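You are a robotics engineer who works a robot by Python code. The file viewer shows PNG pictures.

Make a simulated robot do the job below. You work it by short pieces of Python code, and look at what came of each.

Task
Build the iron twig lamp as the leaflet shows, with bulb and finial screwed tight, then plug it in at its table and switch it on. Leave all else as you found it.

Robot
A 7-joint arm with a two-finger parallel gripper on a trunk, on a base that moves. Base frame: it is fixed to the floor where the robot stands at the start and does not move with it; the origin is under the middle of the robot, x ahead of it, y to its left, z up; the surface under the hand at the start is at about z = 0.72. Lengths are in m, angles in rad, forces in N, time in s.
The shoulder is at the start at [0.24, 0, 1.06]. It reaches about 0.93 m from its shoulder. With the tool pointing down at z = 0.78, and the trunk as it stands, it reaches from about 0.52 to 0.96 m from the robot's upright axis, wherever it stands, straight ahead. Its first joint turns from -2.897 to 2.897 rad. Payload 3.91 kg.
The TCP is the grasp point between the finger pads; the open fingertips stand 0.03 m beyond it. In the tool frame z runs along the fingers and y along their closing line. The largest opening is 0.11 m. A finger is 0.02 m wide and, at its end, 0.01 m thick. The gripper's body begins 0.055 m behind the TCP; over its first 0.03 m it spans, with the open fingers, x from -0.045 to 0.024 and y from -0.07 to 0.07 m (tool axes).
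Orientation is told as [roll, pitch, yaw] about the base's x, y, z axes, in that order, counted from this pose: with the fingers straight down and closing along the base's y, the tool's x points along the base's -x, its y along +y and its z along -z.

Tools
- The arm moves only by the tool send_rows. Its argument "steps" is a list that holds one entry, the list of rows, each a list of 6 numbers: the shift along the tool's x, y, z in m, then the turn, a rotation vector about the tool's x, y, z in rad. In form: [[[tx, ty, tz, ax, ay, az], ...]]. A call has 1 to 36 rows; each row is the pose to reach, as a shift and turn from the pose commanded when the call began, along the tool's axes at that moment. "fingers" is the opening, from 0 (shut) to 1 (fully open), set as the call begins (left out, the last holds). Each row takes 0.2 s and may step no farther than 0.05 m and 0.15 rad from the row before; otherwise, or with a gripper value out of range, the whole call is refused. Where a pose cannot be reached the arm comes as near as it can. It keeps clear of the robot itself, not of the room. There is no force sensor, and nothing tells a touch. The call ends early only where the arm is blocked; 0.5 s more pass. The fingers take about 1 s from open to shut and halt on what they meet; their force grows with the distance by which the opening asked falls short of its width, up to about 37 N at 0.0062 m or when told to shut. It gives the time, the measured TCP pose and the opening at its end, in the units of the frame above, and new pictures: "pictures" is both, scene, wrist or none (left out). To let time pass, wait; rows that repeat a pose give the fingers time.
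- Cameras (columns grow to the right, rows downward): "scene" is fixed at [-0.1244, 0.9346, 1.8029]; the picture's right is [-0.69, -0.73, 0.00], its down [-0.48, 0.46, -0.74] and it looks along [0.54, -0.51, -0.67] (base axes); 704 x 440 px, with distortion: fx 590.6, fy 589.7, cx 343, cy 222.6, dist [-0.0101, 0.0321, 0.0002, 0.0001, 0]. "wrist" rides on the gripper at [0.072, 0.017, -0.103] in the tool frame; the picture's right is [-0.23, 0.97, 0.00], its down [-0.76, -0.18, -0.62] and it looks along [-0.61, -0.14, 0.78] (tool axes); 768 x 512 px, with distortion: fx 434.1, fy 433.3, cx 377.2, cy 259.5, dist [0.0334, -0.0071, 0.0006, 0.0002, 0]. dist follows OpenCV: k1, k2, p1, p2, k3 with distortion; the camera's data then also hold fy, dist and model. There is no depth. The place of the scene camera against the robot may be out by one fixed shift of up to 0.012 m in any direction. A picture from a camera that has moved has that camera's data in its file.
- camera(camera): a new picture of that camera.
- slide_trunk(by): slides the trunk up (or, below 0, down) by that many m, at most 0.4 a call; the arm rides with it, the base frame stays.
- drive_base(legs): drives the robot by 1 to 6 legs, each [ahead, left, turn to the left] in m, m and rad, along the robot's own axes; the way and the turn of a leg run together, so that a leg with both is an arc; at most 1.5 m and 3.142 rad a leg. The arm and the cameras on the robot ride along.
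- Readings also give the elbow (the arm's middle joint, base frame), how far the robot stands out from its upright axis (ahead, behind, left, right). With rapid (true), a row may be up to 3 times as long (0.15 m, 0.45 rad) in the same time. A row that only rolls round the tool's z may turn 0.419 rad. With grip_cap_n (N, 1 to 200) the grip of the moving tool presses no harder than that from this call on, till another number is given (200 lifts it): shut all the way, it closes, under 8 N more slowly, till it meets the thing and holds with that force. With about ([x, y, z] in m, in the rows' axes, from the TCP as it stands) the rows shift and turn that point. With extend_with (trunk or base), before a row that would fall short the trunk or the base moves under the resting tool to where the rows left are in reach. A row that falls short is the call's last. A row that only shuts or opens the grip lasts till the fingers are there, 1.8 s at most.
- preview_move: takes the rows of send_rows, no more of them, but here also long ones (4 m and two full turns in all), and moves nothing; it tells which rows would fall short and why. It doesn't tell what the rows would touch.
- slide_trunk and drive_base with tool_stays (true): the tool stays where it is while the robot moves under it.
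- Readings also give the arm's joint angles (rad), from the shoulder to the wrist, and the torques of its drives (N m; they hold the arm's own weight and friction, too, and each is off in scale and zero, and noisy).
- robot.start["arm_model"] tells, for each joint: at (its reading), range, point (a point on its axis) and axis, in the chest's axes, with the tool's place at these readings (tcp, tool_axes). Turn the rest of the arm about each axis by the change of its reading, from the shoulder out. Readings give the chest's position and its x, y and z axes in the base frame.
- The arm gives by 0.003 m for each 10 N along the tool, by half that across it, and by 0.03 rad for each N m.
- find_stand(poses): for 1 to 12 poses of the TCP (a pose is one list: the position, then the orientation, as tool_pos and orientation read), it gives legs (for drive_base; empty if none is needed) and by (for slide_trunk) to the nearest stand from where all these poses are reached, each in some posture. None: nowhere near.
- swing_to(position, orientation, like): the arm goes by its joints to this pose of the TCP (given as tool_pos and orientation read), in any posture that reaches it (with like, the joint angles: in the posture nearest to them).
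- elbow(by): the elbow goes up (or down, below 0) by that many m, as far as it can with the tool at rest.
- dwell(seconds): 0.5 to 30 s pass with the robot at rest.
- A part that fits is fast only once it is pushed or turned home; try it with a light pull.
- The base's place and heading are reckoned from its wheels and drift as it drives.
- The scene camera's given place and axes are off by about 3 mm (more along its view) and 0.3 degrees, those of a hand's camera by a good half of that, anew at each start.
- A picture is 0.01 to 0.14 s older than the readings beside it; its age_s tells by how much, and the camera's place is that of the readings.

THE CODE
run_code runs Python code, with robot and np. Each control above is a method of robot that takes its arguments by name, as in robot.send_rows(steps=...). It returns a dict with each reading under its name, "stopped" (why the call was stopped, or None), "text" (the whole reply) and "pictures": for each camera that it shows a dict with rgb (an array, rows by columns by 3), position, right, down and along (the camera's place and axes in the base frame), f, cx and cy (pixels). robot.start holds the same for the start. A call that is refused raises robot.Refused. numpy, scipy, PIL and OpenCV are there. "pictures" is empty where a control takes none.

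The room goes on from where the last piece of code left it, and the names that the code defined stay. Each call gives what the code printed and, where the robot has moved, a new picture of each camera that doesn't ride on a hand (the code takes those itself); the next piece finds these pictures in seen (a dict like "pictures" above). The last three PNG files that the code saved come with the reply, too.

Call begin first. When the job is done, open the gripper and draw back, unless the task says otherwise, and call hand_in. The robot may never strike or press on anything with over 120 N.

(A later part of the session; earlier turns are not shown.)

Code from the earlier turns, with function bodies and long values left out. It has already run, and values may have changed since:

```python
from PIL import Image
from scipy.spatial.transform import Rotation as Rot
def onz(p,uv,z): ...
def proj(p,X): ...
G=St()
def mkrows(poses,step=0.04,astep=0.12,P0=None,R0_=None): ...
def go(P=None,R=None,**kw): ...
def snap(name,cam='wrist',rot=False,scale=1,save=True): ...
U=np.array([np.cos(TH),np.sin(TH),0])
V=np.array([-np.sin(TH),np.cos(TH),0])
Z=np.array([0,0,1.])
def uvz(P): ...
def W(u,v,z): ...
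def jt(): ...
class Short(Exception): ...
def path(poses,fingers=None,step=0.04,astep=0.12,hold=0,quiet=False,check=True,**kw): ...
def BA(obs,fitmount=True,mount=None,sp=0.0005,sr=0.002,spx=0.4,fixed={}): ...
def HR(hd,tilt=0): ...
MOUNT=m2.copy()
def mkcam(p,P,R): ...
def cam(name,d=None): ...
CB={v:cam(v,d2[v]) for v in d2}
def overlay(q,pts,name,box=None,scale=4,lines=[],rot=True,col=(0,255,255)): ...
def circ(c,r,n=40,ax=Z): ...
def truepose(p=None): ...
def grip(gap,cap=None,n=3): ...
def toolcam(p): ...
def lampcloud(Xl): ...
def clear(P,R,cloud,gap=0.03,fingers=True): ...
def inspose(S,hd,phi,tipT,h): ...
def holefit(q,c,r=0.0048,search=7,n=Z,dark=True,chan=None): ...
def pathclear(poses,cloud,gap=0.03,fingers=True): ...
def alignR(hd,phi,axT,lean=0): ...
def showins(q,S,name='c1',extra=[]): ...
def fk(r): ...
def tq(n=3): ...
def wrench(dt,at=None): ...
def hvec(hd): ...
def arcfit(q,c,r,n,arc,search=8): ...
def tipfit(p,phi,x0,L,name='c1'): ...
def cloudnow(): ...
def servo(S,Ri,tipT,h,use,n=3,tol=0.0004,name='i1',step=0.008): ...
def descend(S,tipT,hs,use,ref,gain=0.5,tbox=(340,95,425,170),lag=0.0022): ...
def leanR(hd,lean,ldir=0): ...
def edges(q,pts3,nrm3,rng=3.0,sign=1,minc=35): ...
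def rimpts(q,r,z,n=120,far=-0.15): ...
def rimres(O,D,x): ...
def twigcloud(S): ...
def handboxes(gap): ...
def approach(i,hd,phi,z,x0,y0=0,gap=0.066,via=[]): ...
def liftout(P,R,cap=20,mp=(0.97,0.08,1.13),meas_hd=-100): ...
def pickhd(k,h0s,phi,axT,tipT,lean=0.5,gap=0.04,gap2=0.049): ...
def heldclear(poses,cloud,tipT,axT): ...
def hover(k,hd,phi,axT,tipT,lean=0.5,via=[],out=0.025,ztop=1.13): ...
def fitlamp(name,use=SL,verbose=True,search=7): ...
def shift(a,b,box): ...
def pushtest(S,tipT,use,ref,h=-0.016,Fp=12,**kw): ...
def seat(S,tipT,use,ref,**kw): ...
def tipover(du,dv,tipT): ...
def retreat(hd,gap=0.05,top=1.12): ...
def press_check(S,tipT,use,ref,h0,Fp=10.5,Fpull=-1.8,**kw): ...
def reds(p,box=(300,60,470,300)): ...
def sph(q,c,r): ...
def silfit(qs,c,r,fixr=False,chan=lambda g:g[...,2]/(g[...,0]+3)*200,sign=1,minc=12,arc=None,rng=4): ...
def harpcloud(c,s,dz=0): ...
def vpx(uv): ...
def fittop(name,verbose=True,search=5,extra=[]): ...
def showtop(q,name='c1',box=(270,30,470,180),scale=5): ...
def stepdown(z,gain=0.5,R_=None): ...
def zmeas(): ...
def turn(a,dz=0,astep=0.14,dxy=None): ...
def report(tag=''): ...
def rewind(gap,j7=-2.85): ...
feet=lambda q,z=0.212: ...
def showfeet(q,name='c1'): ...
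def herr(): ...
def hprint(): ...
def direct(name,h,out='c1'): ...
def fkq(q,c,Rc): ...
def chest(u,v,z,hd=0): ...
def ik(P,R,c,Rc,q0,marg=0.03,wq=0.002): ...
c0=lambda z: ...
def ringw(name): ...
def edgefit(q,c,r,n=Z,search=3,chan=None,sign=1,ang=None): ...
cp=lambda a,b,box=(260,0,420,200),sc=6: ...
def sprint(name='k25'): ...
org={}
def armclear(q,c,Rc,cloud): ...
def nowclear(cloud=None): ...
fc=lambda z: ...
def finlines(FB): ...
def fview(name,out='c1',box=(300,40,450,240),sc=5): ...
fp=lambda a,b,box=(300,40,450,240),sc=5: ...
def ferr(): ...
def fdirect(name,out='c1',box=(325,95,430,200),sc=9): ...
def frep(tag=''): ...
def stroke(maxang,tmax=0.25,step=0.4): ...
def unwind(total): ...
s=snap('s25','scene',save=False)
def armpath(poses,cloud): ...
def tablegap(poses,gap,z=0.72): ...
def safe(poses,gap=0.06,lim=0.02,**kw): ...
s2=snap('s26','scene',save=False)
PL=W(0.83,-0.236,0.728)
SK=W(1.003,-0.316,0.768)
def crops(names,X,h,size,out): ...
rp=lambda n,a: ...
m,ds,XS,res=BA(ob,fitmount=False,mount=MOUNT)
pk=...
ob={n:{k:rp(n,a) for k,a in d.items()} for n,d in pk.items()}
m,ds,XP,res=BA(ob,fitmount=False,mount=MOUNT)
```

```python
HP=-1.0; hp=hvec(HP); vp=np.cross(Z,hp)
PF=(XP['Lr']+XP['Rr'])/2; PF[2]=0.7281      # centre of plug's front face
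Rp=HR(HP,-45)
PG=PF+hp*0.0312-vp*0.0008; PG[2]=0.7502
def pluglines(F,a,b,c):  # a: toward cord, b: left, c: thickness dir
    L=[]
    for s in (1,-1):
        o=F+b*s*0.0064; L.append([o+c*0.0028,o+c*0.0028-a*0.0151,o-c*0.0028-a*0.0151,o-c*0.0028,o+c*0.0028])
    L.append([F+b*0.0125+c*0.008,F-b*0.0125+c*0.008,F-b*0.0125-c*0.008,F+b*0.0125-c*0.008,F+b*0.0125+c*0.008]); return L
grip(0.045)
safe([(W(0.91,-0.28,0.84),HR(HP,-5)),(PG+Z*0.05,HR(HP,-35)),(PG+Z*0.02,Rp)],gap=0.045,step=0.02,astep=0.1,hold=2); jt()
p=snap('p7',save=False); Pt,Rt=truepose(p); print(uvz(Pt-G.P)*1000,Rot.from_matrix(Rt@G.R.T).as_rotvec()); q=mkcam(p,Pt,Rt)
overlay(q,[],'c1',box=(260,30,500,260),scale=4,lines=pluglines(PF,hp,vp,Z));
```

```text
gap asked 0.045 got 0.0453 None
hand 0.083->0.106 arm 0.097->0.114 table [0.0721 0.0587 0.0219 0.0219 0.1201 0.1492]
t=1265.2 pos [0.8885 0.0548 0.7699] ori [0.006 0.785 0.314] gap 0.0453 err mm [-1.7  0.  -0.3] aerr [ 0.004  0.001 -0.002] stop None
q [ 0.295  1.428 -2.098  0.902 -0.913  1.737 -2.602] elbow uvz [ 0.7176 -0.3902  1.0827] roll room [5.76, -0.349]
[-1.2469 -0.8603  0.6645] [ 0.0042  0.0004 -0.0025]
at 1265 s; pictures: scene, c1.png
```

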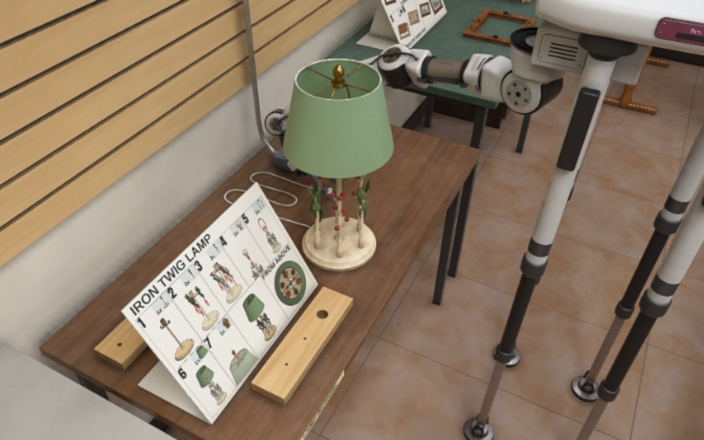

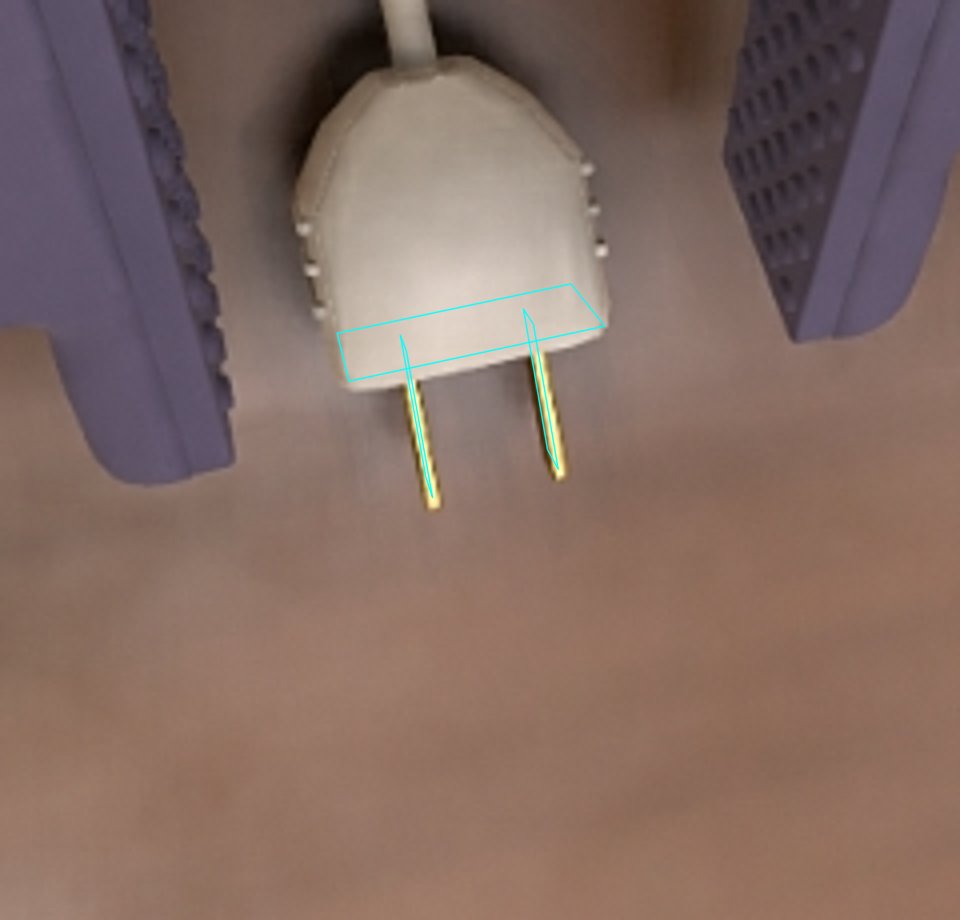

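```python
go(PG+W(0.0005,0.0006,0.004),Rp,step=0.006,hold=1,quiet=True); G.t0=tq(2)
go(G.P-Z*0.004,step=0.002,hold=2); print(wrench(tq(2)-G.t0))
p=snap('p8',save=False); Pt,Rt=truepose(p); print(uvz(Pt-PG)*1000,Rot.from_matrix(Rt@G.R.T).as_rotvec()); q8=mkcam(p,Pt,Rt); CB['p8']=q8
grip(0.0,cap=200,n=6); p=snap('p9',save=False); Pt,Rt=truepose(p); q9=mkcam(p,Pt,Rt); CB['p9']=q9
Image.fromarray(np.hstack([overlay(q,[],None,box=(290,80,450,250),scale=5,lines=pluglines(PF,hp,vp,Z)) for q in (q8,q9)])).save('c1.png')
```

```text
t=1267.7 pos [0.8904 0.0556 0.75  ] ori [0.007 0.783 0.315] gap 0.0453 err mm [-0.1  0.1 -0.2] aerr [ 0.005 -0.001 -0.002] stop None
[-2.86 -0.65  1.44  0.1  -0.62 -0.1 ]
[ 0.721  -0.4179  0.5326] [ 0.0058 -0.002  -0.0014]
gap asked 0.0 got 0.0257 None
at 1270 s; pictures: scene, c1.png
```

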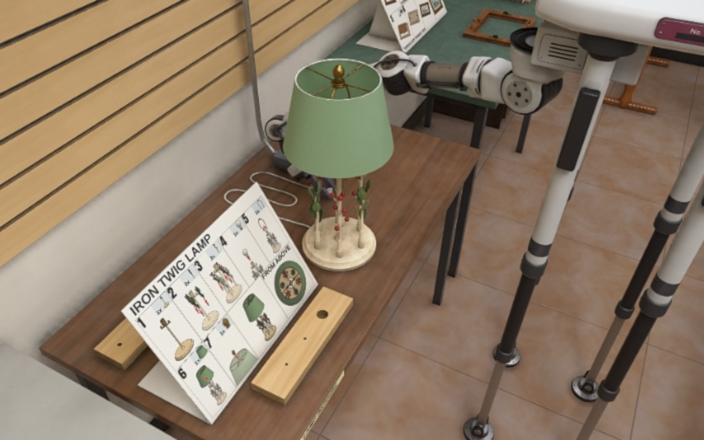

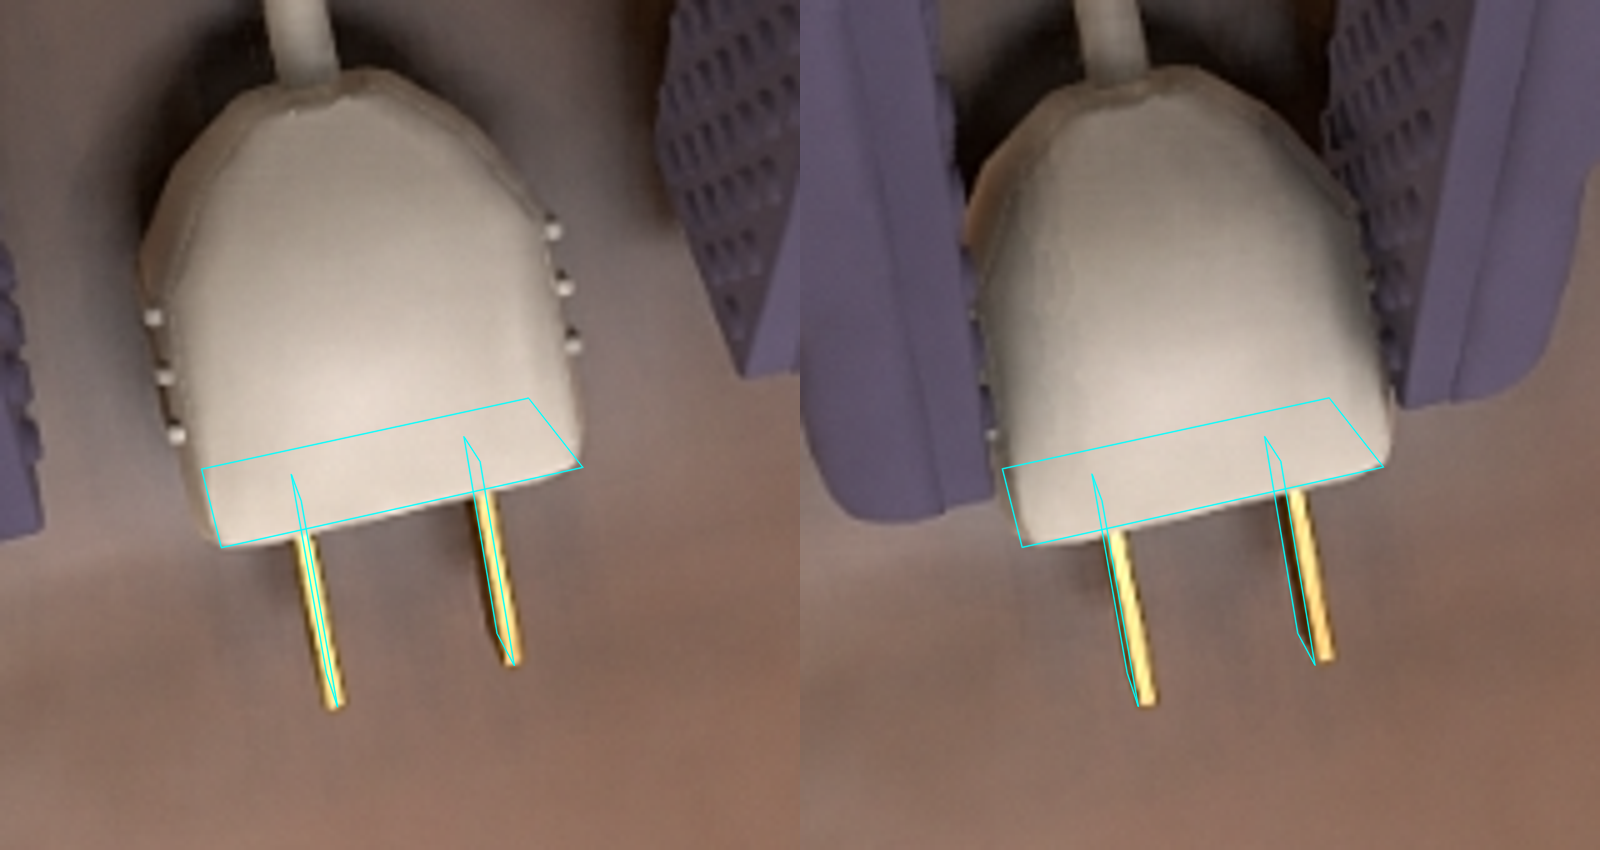

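```python
PFt=q9['TRm'].T@(PF-vp*0.00072+hp*0.0002-q9['TP']); Bp=q9['TRm'].T@np.c_[hp,vp,Z]
# jaws square the plug: make its left axis the tool's y
yy=np.array([0,1.,0]); aa=Bp[:,0]-yy*Bp[1,0]; aa/=np.linalg.norm(aa); Bp=np.c_[aa,yy,np.cross(aa,yy)]; print(PFt,Bp.round(3))
def plugT(): return pluglines(PFt,*Bp.T)
go(G.P+Z*0.03,step=0.005,hold=1); snap('p10',save=False)
HS=-1.2; hs=hvec(HS); vs=np.cross(Z,hs); SC=(XS['Lf']+XS['Ln']+XS['Rf']+XS['Rn'])/4
Rin=np.c_[Z,vs,-hs]@Bp.T; print(Rot.from_matrix(Rin@HR(HS,45).T).as_rotvec())
TIP=PFt-Bp[:,0]*0.0153
def at(h): return SC+Z*h-Rin@TIP
print(uvz(at(0.02)))
safe([(W(0.875,-0.25,0.82),HR(HP,-25)),(W(0.90,-0.285,0.845),HR(HP,10)),(at(0.03)-hs*0.04,Rin)],gap=0.026,step=0.012,astep=0.07,hold=2); jt()
snap('p11',rot=True,scale=1.5)
Image.fromarray(np.hstack([overlay(toolcam(G.pics[n]),[],None,box=(300,85,430,210),scale=4,lines=plugT()) for n in ('p9','p10','p11')])).save('c1.png')
```

```text
[0.0066 0.0003 0.0384] [[-0.71   0.     0.704]
 [ 0.     1.     0.   ]
 [-0.704  0.    -0.71 ]]
t=1271.8 pos [0.8895 0.0558 0.7797] ori [0.007 0.783 0.315] gap 0.0257 err mm [-1.   0.3 -0.5] aerr [ 0.005 -0.001 -0.002] stop None
[ 0.0011 -0.0035  0.    ]
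[ 0.9855 -0.3149  0.8331]
hand 0.071->0.074 arm 0.070->0.079 table [0.0906 0.078  0.0369 0.0369 0.1105 0.1509]
t=1276.9 pos [0.9943 0.0061 0.8439] ori [ 0.002 -0.789  0.308] gap 0.0257 err mm [-2.  -2.2  0.8] aerr [0.001 0.001 0.001] stop None
q [ 0.855  1.709 -2.119  1.97  -2.63   0.888 -1.415] elbow uvz [ 0.632  -0.5689  1.179 ] roll room [5.411, -2.094]
at 1277 s; pictures: scene, p11.png, c1.png
```

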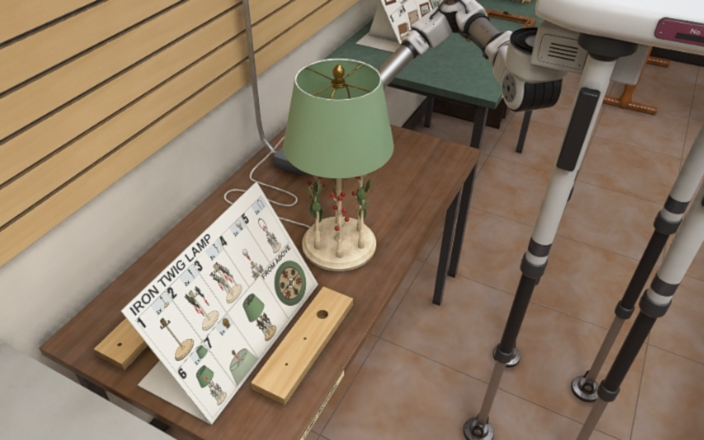

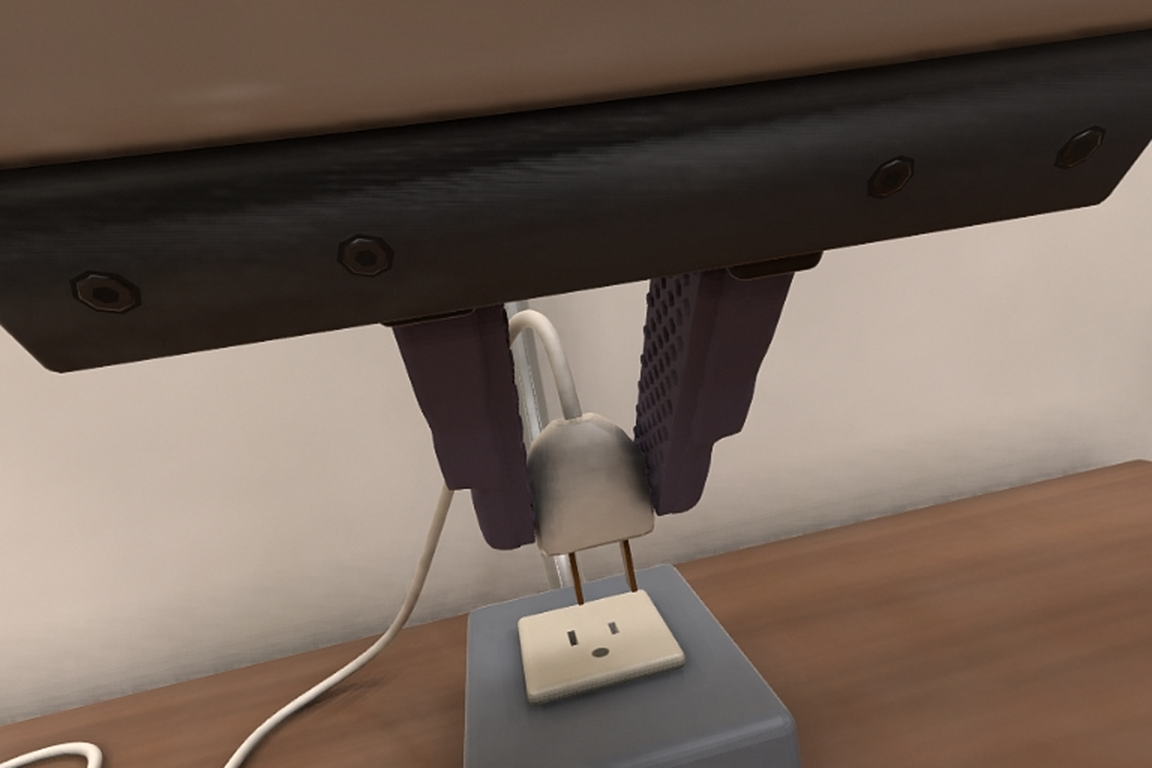

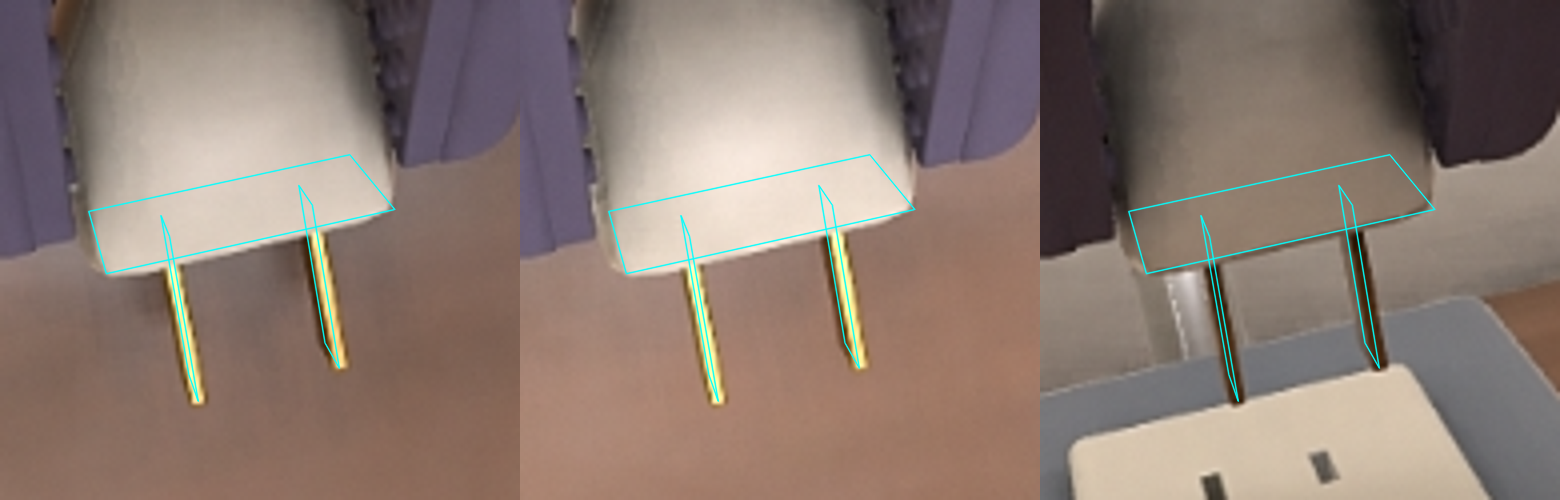

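```python
def slotlines():
    L=[]
    for a,b in (('Lf','Ln'),('Rf','Rn')):
        L.append([XS[a]+vs*0.00107,XS[a]-vs*0.00107,XS[b]-vs*0.00107,XS[b]+vs*0.00107,XS[a]+vs*0.00107])
    L.append(circ(XS['gh'],0.0026)); return L
def pview(name,out='c1',box=(320,75,420,165),sc=10,fit=True,draw=True):
    p=snap(name,save=False); Pt,Rt=truepose(p); q=mkcam(p,Pt,Rt)
    if fit:
        uv,s_,rms,lo=holefit(q,XS['gh'],r=0.0026,search=6); d=XS['gh']-onz(q,uv,XS['gh'][2]); print('gh px',(uv-proj(q,[XS['gh']])[0]).round(2),round(s_,1),round(rms,2),'shift',(uvz(d)*1000).round(2))
        q=mkcam(p,Pt+d,Rt)
    tip=q['TP']+Rt@TIP; e=tip-SC; Bw=Rt@Bp
    print('by pose',(uvz(Pt+Rt@TIP-SC)*1000).round(2),'fitted',(uvz(e)*1000).round(2),'lean',(uvz(Bw[:,0])[:2]*1000).round(1),'yaw',round(float(Bw[:,1]@hs)*1000,1))
    foot=[[np.r_[(tip+s*0.0064*Bw[:,1]+k*0.0028*Bw[:,2])[:2],SC[2]] for k in (1,-1)] for s in (1,-1)]
    I=overlay(q,[],out,box=box,scale=sc,lines=(slotlines()+foot+pluglines(q['TP']+Rt@PFt,*Bw.T)) if draw else [])
    return e,I
path([(at(0.015),Rin),(at(0.006),Rin)],step=0.006,hold=2); jt(); G.t0=tq(3)
e,I=pview('p12')
```

```text
t=1279.4 pos [1.0345 0.0202 0.8196] ori [ 0.001 -0.786  0.311] gap 0.0257 err mm [ 0.1 -0.2  0.5] aerr [-0.     0.003  0.004] stop None
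q [ 0.784  1.651 -2.14   1.798 -2.615  0.812 -1.459] elbow uvz [ 0.651  -0.5486  1.1606] roll room [5.411, -2.094]
gh px [ 1.31 -0.04] 45.6 0.17 shift [-0.18 -0.41  0.  ]
by pose [ 1.13 -0.97  5.31] fitted [ 0.95 -1.37  5.31] lean [ 2.3 -1.5] yaw -3.1
at 1280 s; pictures: scene, c1.png
```

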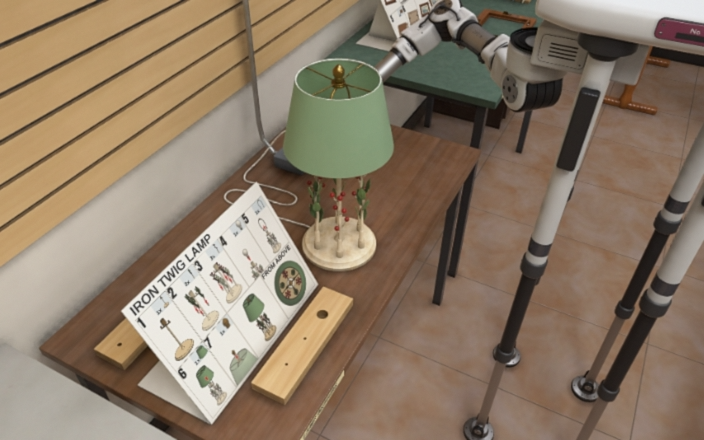

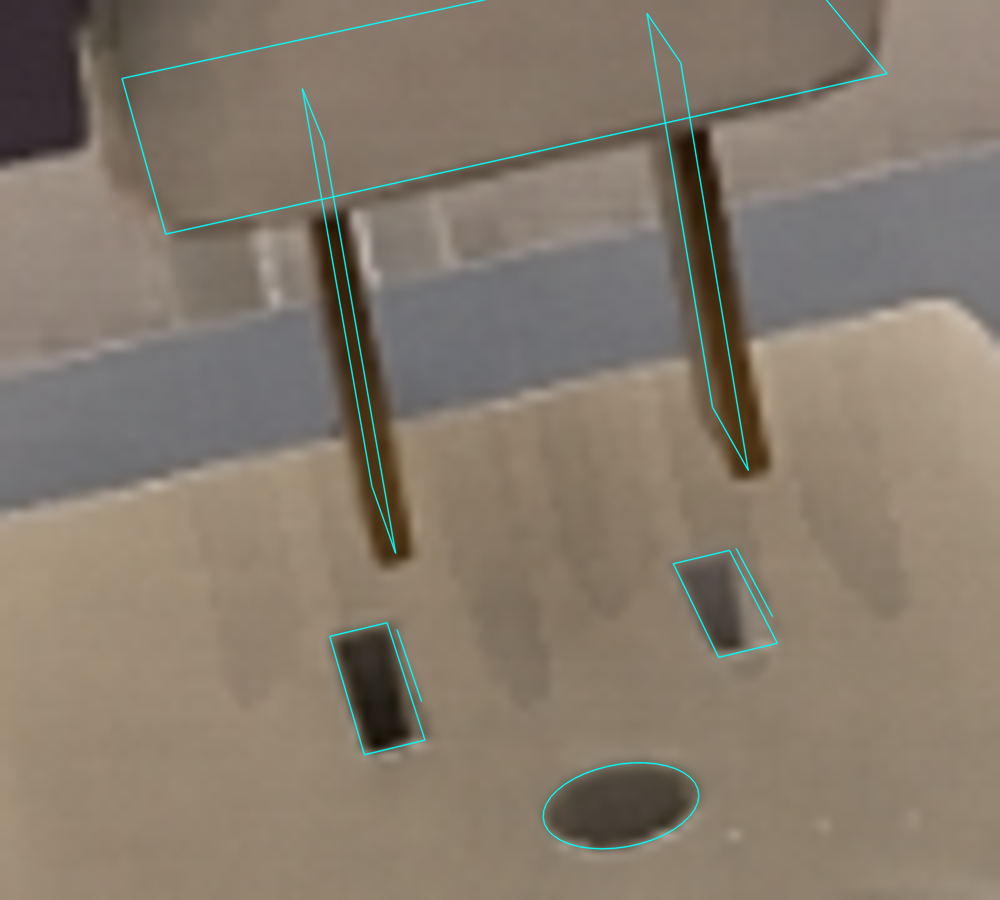

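```python
for i,dz in enumerate((0.0015,0.001,0.0005,0.0,0.0,0.0)):
    go(G.P-0.7*np.r_[e[:2],0]-Z*dz,quiet=True,hold=2); e,I=pview('p13')
    if i>=2 and abs(e@V)<0.00022 and abs(e@U)<0.0004: break
G.t0=tq(3)
```

```text
gh px [0.05 2.31] 43.6 0.1 shift [-1.45  0.33  0.  ]
by pose [-0.   -0.16  4.75] fitted [-1.45  0.17  4.75] lean [ 1.6 -0.9] yaw -3.2
gh px [-0.36  1.64] 40.6 0.2 shift [-0.97  0.36  0.  ]
by pose [1.51 0.21 3.02] fitted [0.54 0.57 3.02] lean [ 1.2 -1.1] yaw -4.1
gh px [-1.29  1.36] 37.6 0.16 shift [-0.65  0.59  0.  ]
by pose [ 0.46 -1.46  3.07] fitted [-0.19 -0.87  3.07] lean [ 1.5 -1.1] yaw -3.7
gh px [2.3  2.55] 39.9 0.18 shift [-1.99 -0.33  0.  ]
by pose [-0.12  0.74  3.78] fitted [-2.11  0.41  3.78] lean [ 2.3 -1.1] yaw -3.2
gh px [1.52 0.56] 39.0 0.16 shift [-0.58 -0.38  0.  ]
by pose [2.04 0.01 2.85] fitted [ 1.46 -0.37  2.85] lean [ 1.2 -1.4] yaw -3.3
gh px [-0.25  0.74] 42.9 0.15 shift [-0.43  0.19  0.  ]
by pose [-0.39  0.03  3.3 ] fitted [-0.82  0.22  3.3 ] lean [ 1.3 -1.2] yaw -2.6
at 1286 s; pictures: scene, c1.png
```

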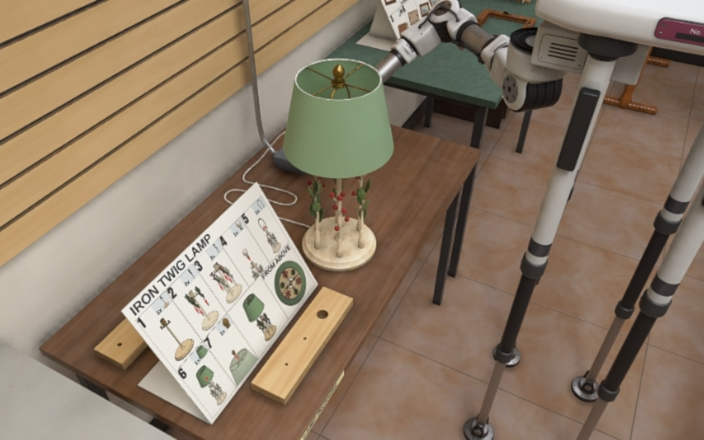

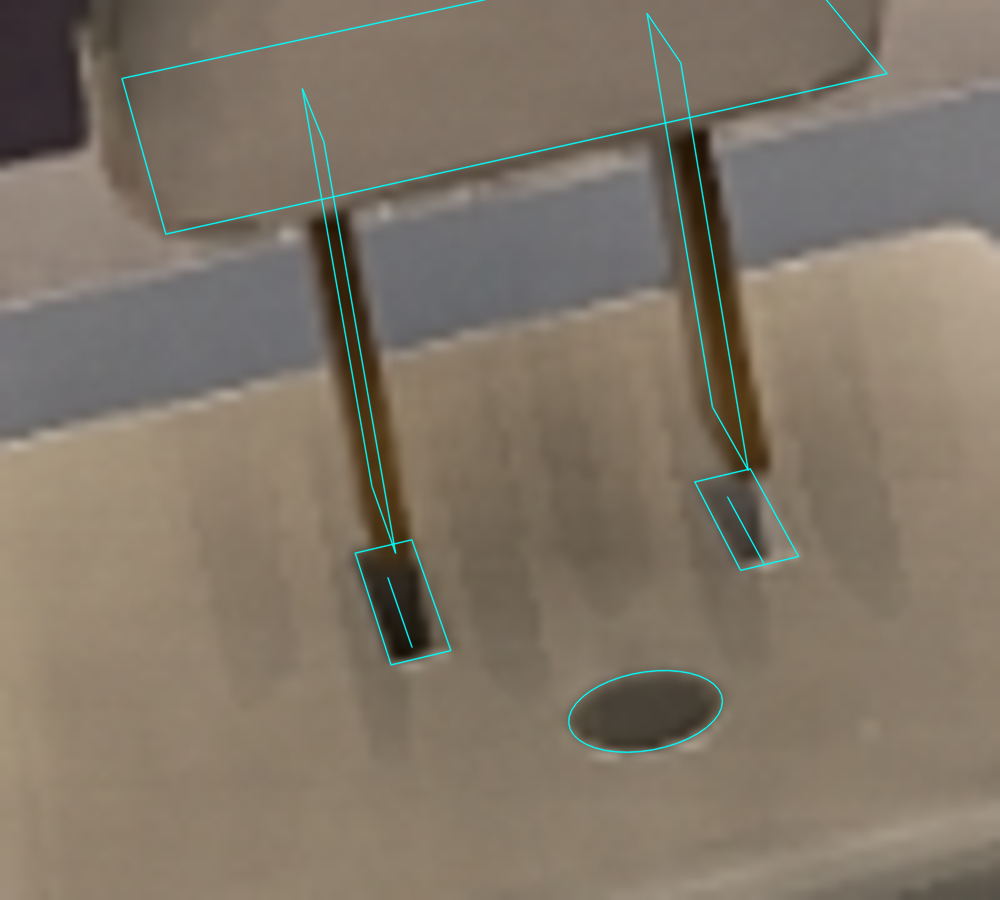

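```python
def prep(tag=''):
    F=wrench(tq(2)-G.t0); Pt,Rt=truepose(); print(tag,'cmd h %.1f'%(((G.P+G.R@TIP)-SC)[2]*1000),'tip',(uvz(Pt+Rt@TIP-SC)*1000).round(1),'F',F,'gap',G.r['finger_gap']); return F
go(G.P+W(0.0004,-0.0001,-0.001),quiet=True,hold=1); prep()
for i in range(5):
    go(G.P-Z*0.001,quiet=True,hold=1); F=prep()
    if F[2]>3: break
e,I=pview('p14',draw=False)
```

```text
cmd h 2.0 tip [1.9 1.4 2.2] F [ 0.5   0.05  0.16 -0.02  0.12  0.01] gap 0.0257
 cmd h 1.0 tip [ 1.9 -0.7  1.2] F [-0.14 -0.17  0.07  0.02  0.01  0.03] gap 0.0257
 cmd h 0.0 tip [1.6 0.4 0.4] F [-0.06 -0.15  0.3   0.01  0.03  0.03] gap 0.0257
 cmd h -1.0 tip [ 1.3 -0.1  0.1] F [ 0.16 -0.06  0.06  0.03  0.01  0.03] gap 0.0257
 cmd h -2.0 tip [ 0.9  0.7 -1.2] F [ 0.3  -0.1  -0.25  0.02  0.01  0.05] gap 0.0257
 cmd h -3.0 tip [ 0.5  0.2 -2.5] F [ 0.44 -0.07 -0.19  0.01  0.02  0.02] gap 0.0257
gh px [0.33 1.06] 32.9 0.2 shift [-0.78  0.07  0.  ]
by pose [ 0.47  0.2  -2.55] fitted [-0.31  0.27 -2.55] lean [ 0.7 -0.8] yaw -3.1
at 1292 s; pictures: scene, c1.png
```

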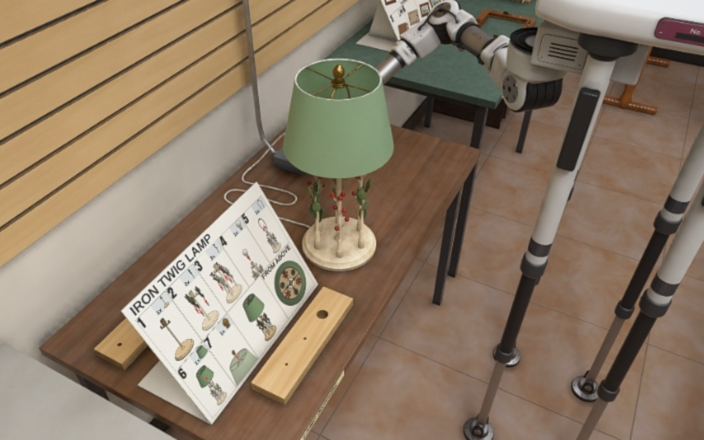

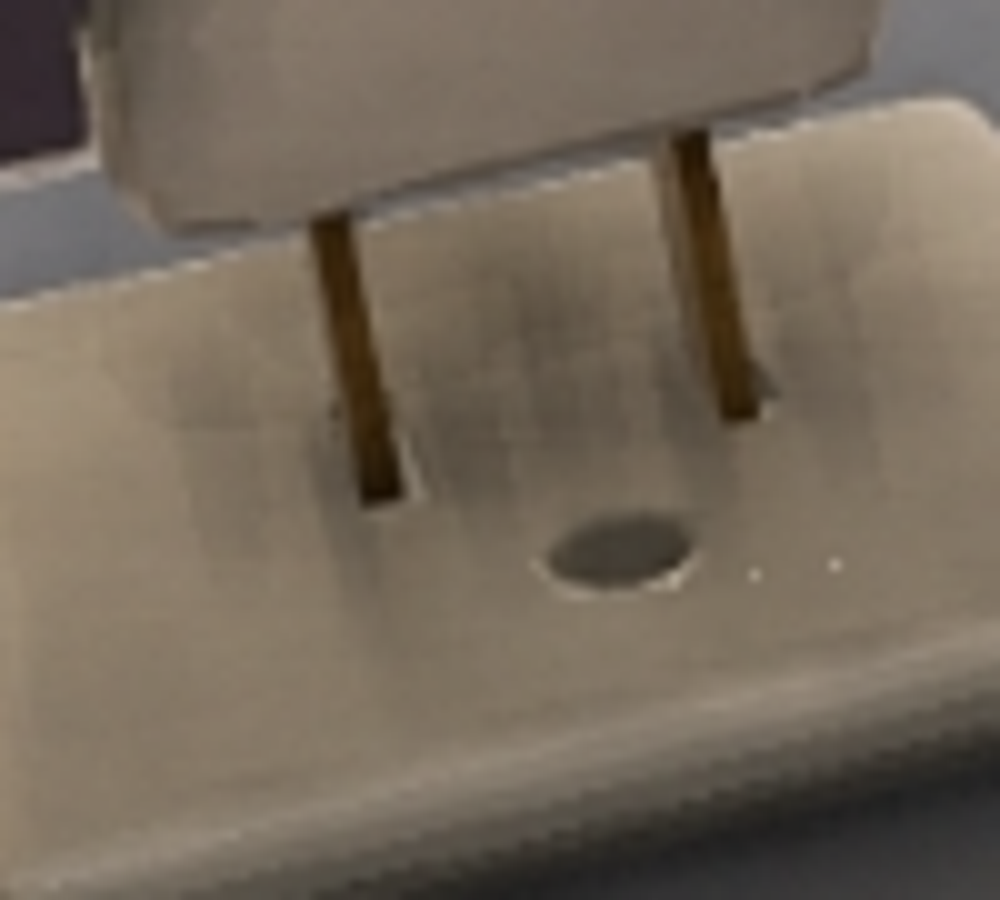

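```python
for i in range(12):
    go(G.P-Z*0.0015-V*(0.0002 if i==0 else 0),quiet=True,hold=1); F=prep()
    if F[2]>14: break
e,I=pview('p15',box=(310,85,430,190),sc=8,draw=False,fit=False)
```

```text
cmd h -4.5 tip [ 2.3 -1.4 -4.1] F [ 0.89  0.11 -0.63  0.    0.04  0.  ] gap 0.0257
 cmd h -6.0 tip [ 1.1 -0.2 -5.4] F [ 1.13  0.03 -0.57  0.    0.08  0.  ] gap 0.0257
 cmd h -7.5 tip [ 0.6 -1.  -7.8] F [ 0.87  0.09 -0.46 -0.    0.04 -0.01] gap 0.0257
 cmd h -9.0 tip [ 1.8 -0.9 -9.5] F [ 1.    0.12 -0.76 -0.01  0.02  0.  ] gap 0.0257
 cmd h -10.5 tip [  1.   -0.  -11.4] F [ 0.9   0.21 -0.44 -0.03  0.06 -0.02] gap 0.0257
 cmd h -12.0 tip [  0.5   0.4 -12. ] F [ 0.87 -0.08 -0.4   0.01  0.06  0.03] gap 0.0257
 cmd h -13.5 tip [  0.8  -0.7 -14.1] F [ 1.42 -0.1  -0.31  0.02  0.12  0.03] gap 0.0257
 cmd h -15.0 tip [  1.   -1.1 -15.4] F [ 1.53  0.16 -0.22 -0.02  0.18 -0.01] gap 0.0257
 cmd h -16.5 tip [  1.7  -0.2 -14.6] F [ 5.78 -1.61  4.    0.15  0.75 -0.01] gap 0.0257
 cmd h -18.0 tip [  1.7  -0.1 -14.6] F [ 4.5  -1.87  6.44  0.19  0.89  0.03] gap 0.0257
 cmd h -19.5 tip [  2.3  -0.  -14.5] F [ 4.59 -2.08 11.85  0.22  1.33  0.05] gap 0.0257
 cmd h -21.0 tip [  2.   -0.6 -14.3] F [ 4.65 -1.92 13.82  0.17  1.37  0.03] gap 0.0257
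by pose [  2.    -0.56 -14.26] fitted [  2.    -0.56 -14.26] lean [-7.6 -5. ] yaw -1.9
at 1306 s; pictures: scene, c1.png
```

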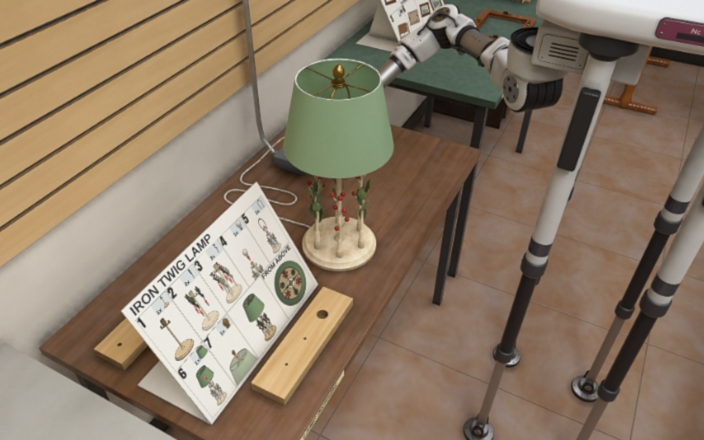

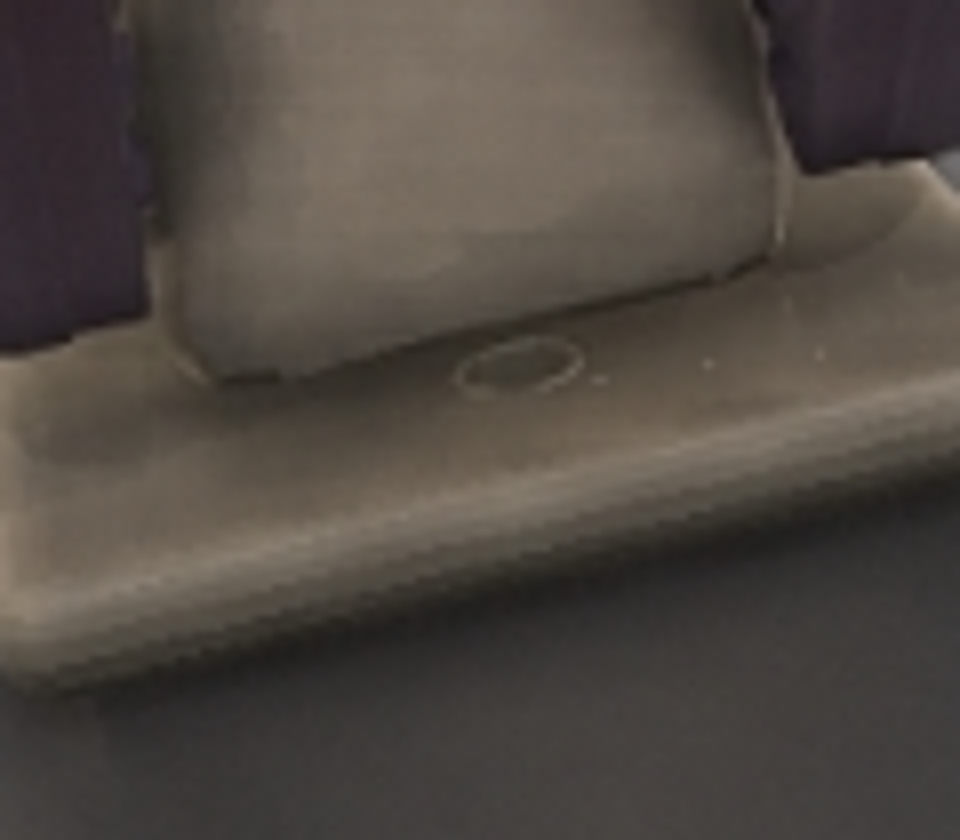

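```python
for i in range(3):
    go(G.P-Z*0.0012,quiet=True,hold=1); F=prep('push')
go(G.P+Z*0.0085+U*0.0007,step=0.002,quiet=True,hold=1); F=prep('ease')
for i in range(3):
    go(G.P+Z*0.0009,quiet=True,hold=1); F=prep('pull')
    if F[2]<-3: break
e,a=pview('p16',None,box=(310,85,430,190),sc=6,draw=False,fit=False)
go(G.P-Z*0.007,step=0.002,quiet=True,hold=1); F=prep('push')
go(G.P+Z*0.004,step=0.002,quiet=True,hold=1); F=prep('ease')
go(G.P+Z*0.001,fingers=0.042/0.11,hold=4,quiet=True); prep('open')
e,b=pview('p17',None,box=(310,85,430,190),sc=6,draw=False,fit=False); Image.fromarray(np.hstack([a,b])).save('c1.png')
snap('p18',rot=True,scale=1.5);
```

```text
push cmd h -22.2 tip [  2.6  -0.2 -14.3] F [ 7.45 -1.38 19.63  0.16  2.05  0.04] gap 0.0257
push cmd h -23.4 tip [  2.4  -1.1 -14.5] F [ 7.86 -1.34 21.84  0.16  2.28  0.05] gap 0.0257
push cmd h -24.6 tip [  2.4  -0.5 -14.3] F [ 7.36 -1.25 24.22  0.14  2.32 -0.01] gap 0.0257
ease cmd h -16.1 tip [  2.2  -0.8 -15.1] F [-2.38 -1.44  2.77  0.1  -0.25 -0.01] gap 0.0257
pull cmd h -15.2 tip [  1.9  -0.4 -14.7] F [-2.09 -1.46  0.37  0.12 -0.32  0.02] gap 0.0257
pull cmd h -14.3 tip [  1.9  -0.4 -14.7] F [-0.1  -0.18 -2.46  0.04 -0.39 -0.05] gap 0.0257
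pull cmd h -13.4 tip [  1.   -0.  -14.4] F [-0.6  -1.93 -5.44  0.05 -0.52  0.03] gap 0.0257
by pose [  0.99  -0.01 -14.4 ] fitted [  0.99  -0.01 -14.4 ] lean [-3.3  0.1] yaw -1.3
push cmd h -20.4 tip [  1.7  -1.7 -14.6] F [ 4.87 -2.01 13.72  0.07  1.52  0.02] gap 0.0257
ease cmd h -16.4 tip [  2.4   0.1 -14.6] F [ 2.56 -2.38  4.11  0.13  0.55  0.12] gap 0.0257
open cmd h -15.4 tip [  2.4   0.1 -16.2] F [ 1.43 -0.05 -0.1   0.03  0.17  0.04] gap 0.0418
by pose [  2.42   0.09 -16.23] fitted [  2.42   0.09 -16.23] lean [-5.9  1.2] yaw -0.3
at 1319 s; pictures: scene, c1.png, p18.png
```

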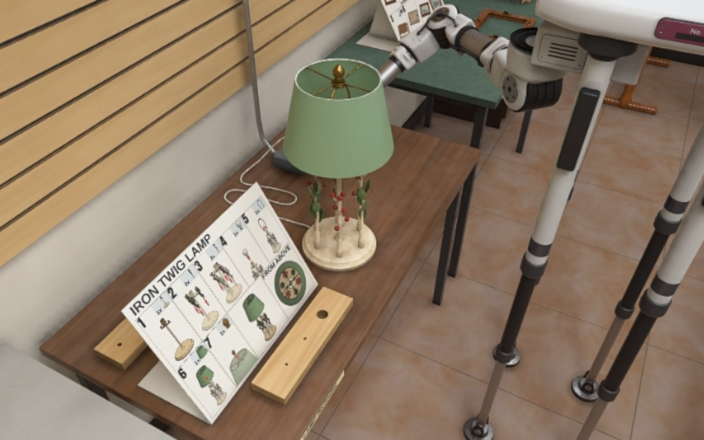

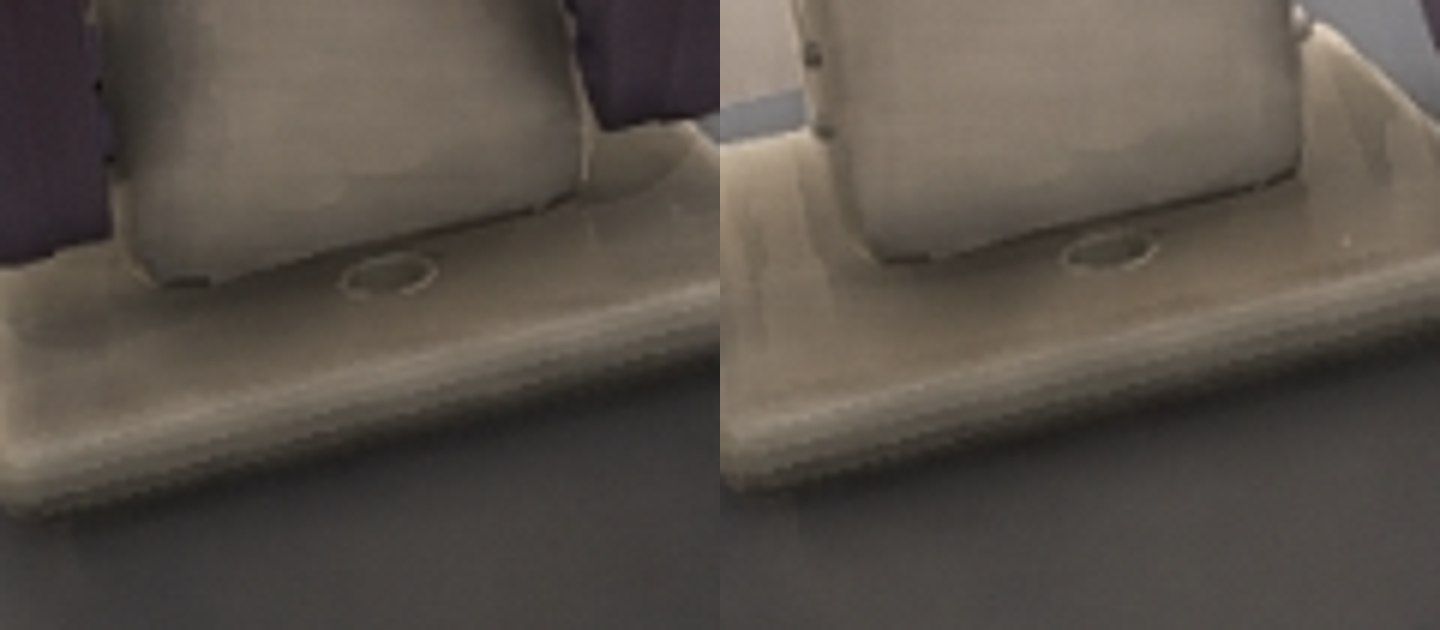

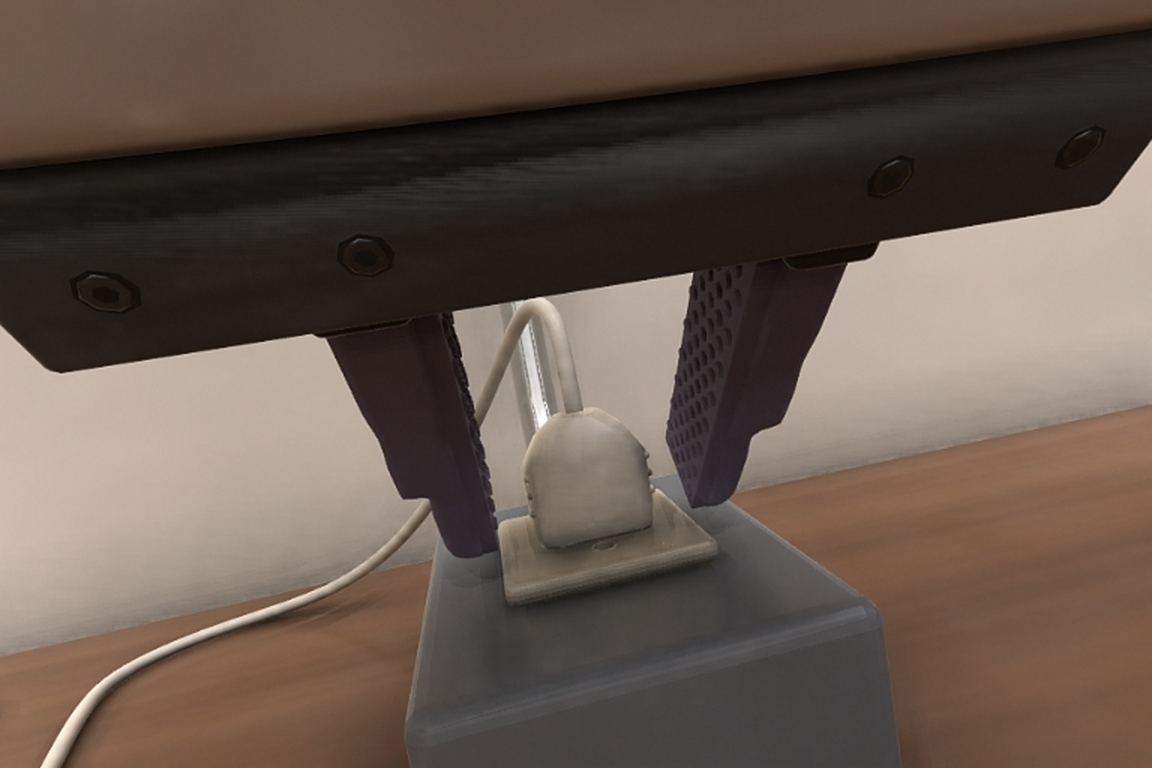

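```python
go(G.P+Z*0.003,quiet=True)
safe([(G.P-G.R[:,2]*0.05-U*0.01,G.R),(W(0.88,-0.38,0.90),HR(-10,35))],gap=0.042,step=0.012); snap('p19',rot=True,scale=1.5); jt()
KN=W(0.678,-0.0606,1.0115)
q0=np.array(G.r['joint angles'])
for bu,bv,cz in ((-0.1,-0.06,1.14),(-0.2,-0.06,1.14),(-0.2,-0.06,1.0),(-0.2,0.1,1.14),(-0.2,0.1,1.0),(-0.2,-0.25,1.05),(-0.25,-0.06,1.05)):
    c,Rc=chest(bu,bv,cz); s=''; qq=q0
    for tl in (60,80,102):
        R=HR(0,tl); qq,e,pts=ik(KN-R[:,2]*0.028,R,c,Rc,qq)
    print(bu,bv,cz,qq.round(2),round(e,4),uvz(pts[3]).round(2))
```

```text
hand 0.073->0.125 arm 0.080->0.116 table [0.1082 0.1437 0.0583 0.0583 0.074  0.1143]
t=1323.1 pos [ 0.9533 -0.0767  0.8986] ori [-0.002 -0.614  0.16 ] gap 0.0418 err mm [-2.3 -1.4 -1.4] aerr [-0.001 -0.003  0.004] stop None
q [ 1.07   1.892 -2.007  2.166 -2.264  0.929 -1.529] elbow uvz [ 0.5674 -0.6052  1.249 ] roll room [5.585, -1.745]
-0.1 -0.06 1.14 [ 1.83  0.38 -1.79  2.3  -2.83  0.42 -2.97] 0.0693 [ 0.14 -0.19  0.8 ]
-0.2 -0.06 1.14 [ 1.14  0.42 -1.17  1.99 -2.83  0.37 -2.97] 0.0687 [ 0.13 -0.19  0.82]
-0.2 -0.06 1.0 [ 0.94  2.13 -1.75  2.12 -2.83  1.18 -1.13] 0.0977 [ 0.25 -0.29  1.19]
-0.2 0.1 1.14 [ 1.32  0.48 -1.17  1.9  -2.83  0.27 -2.97] 0.0014 [ 0.12 -0.06  0.83]
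-0.2 0.1 1.0 [ 1.1   0.68 -0.9   2.02 -2.83  0.59 -2.82] 0.0001 [ 0.17 -0.1   0.73]
-0.2 -0.25 1.05 [ 0.05  2.13 -2.43  1.86 -2.83  1.61 -0.67] 0.0461 [ 0.36 -0.24  1.22]
-0.25 -0.06 1.05 [ 0.73  0.58 -0.75  1.91 -2.83  0.54 -2.97] 0.0611 [ 0.17 -0.19  0.76]
at 1323 s; pictures: scene, p19.png
```

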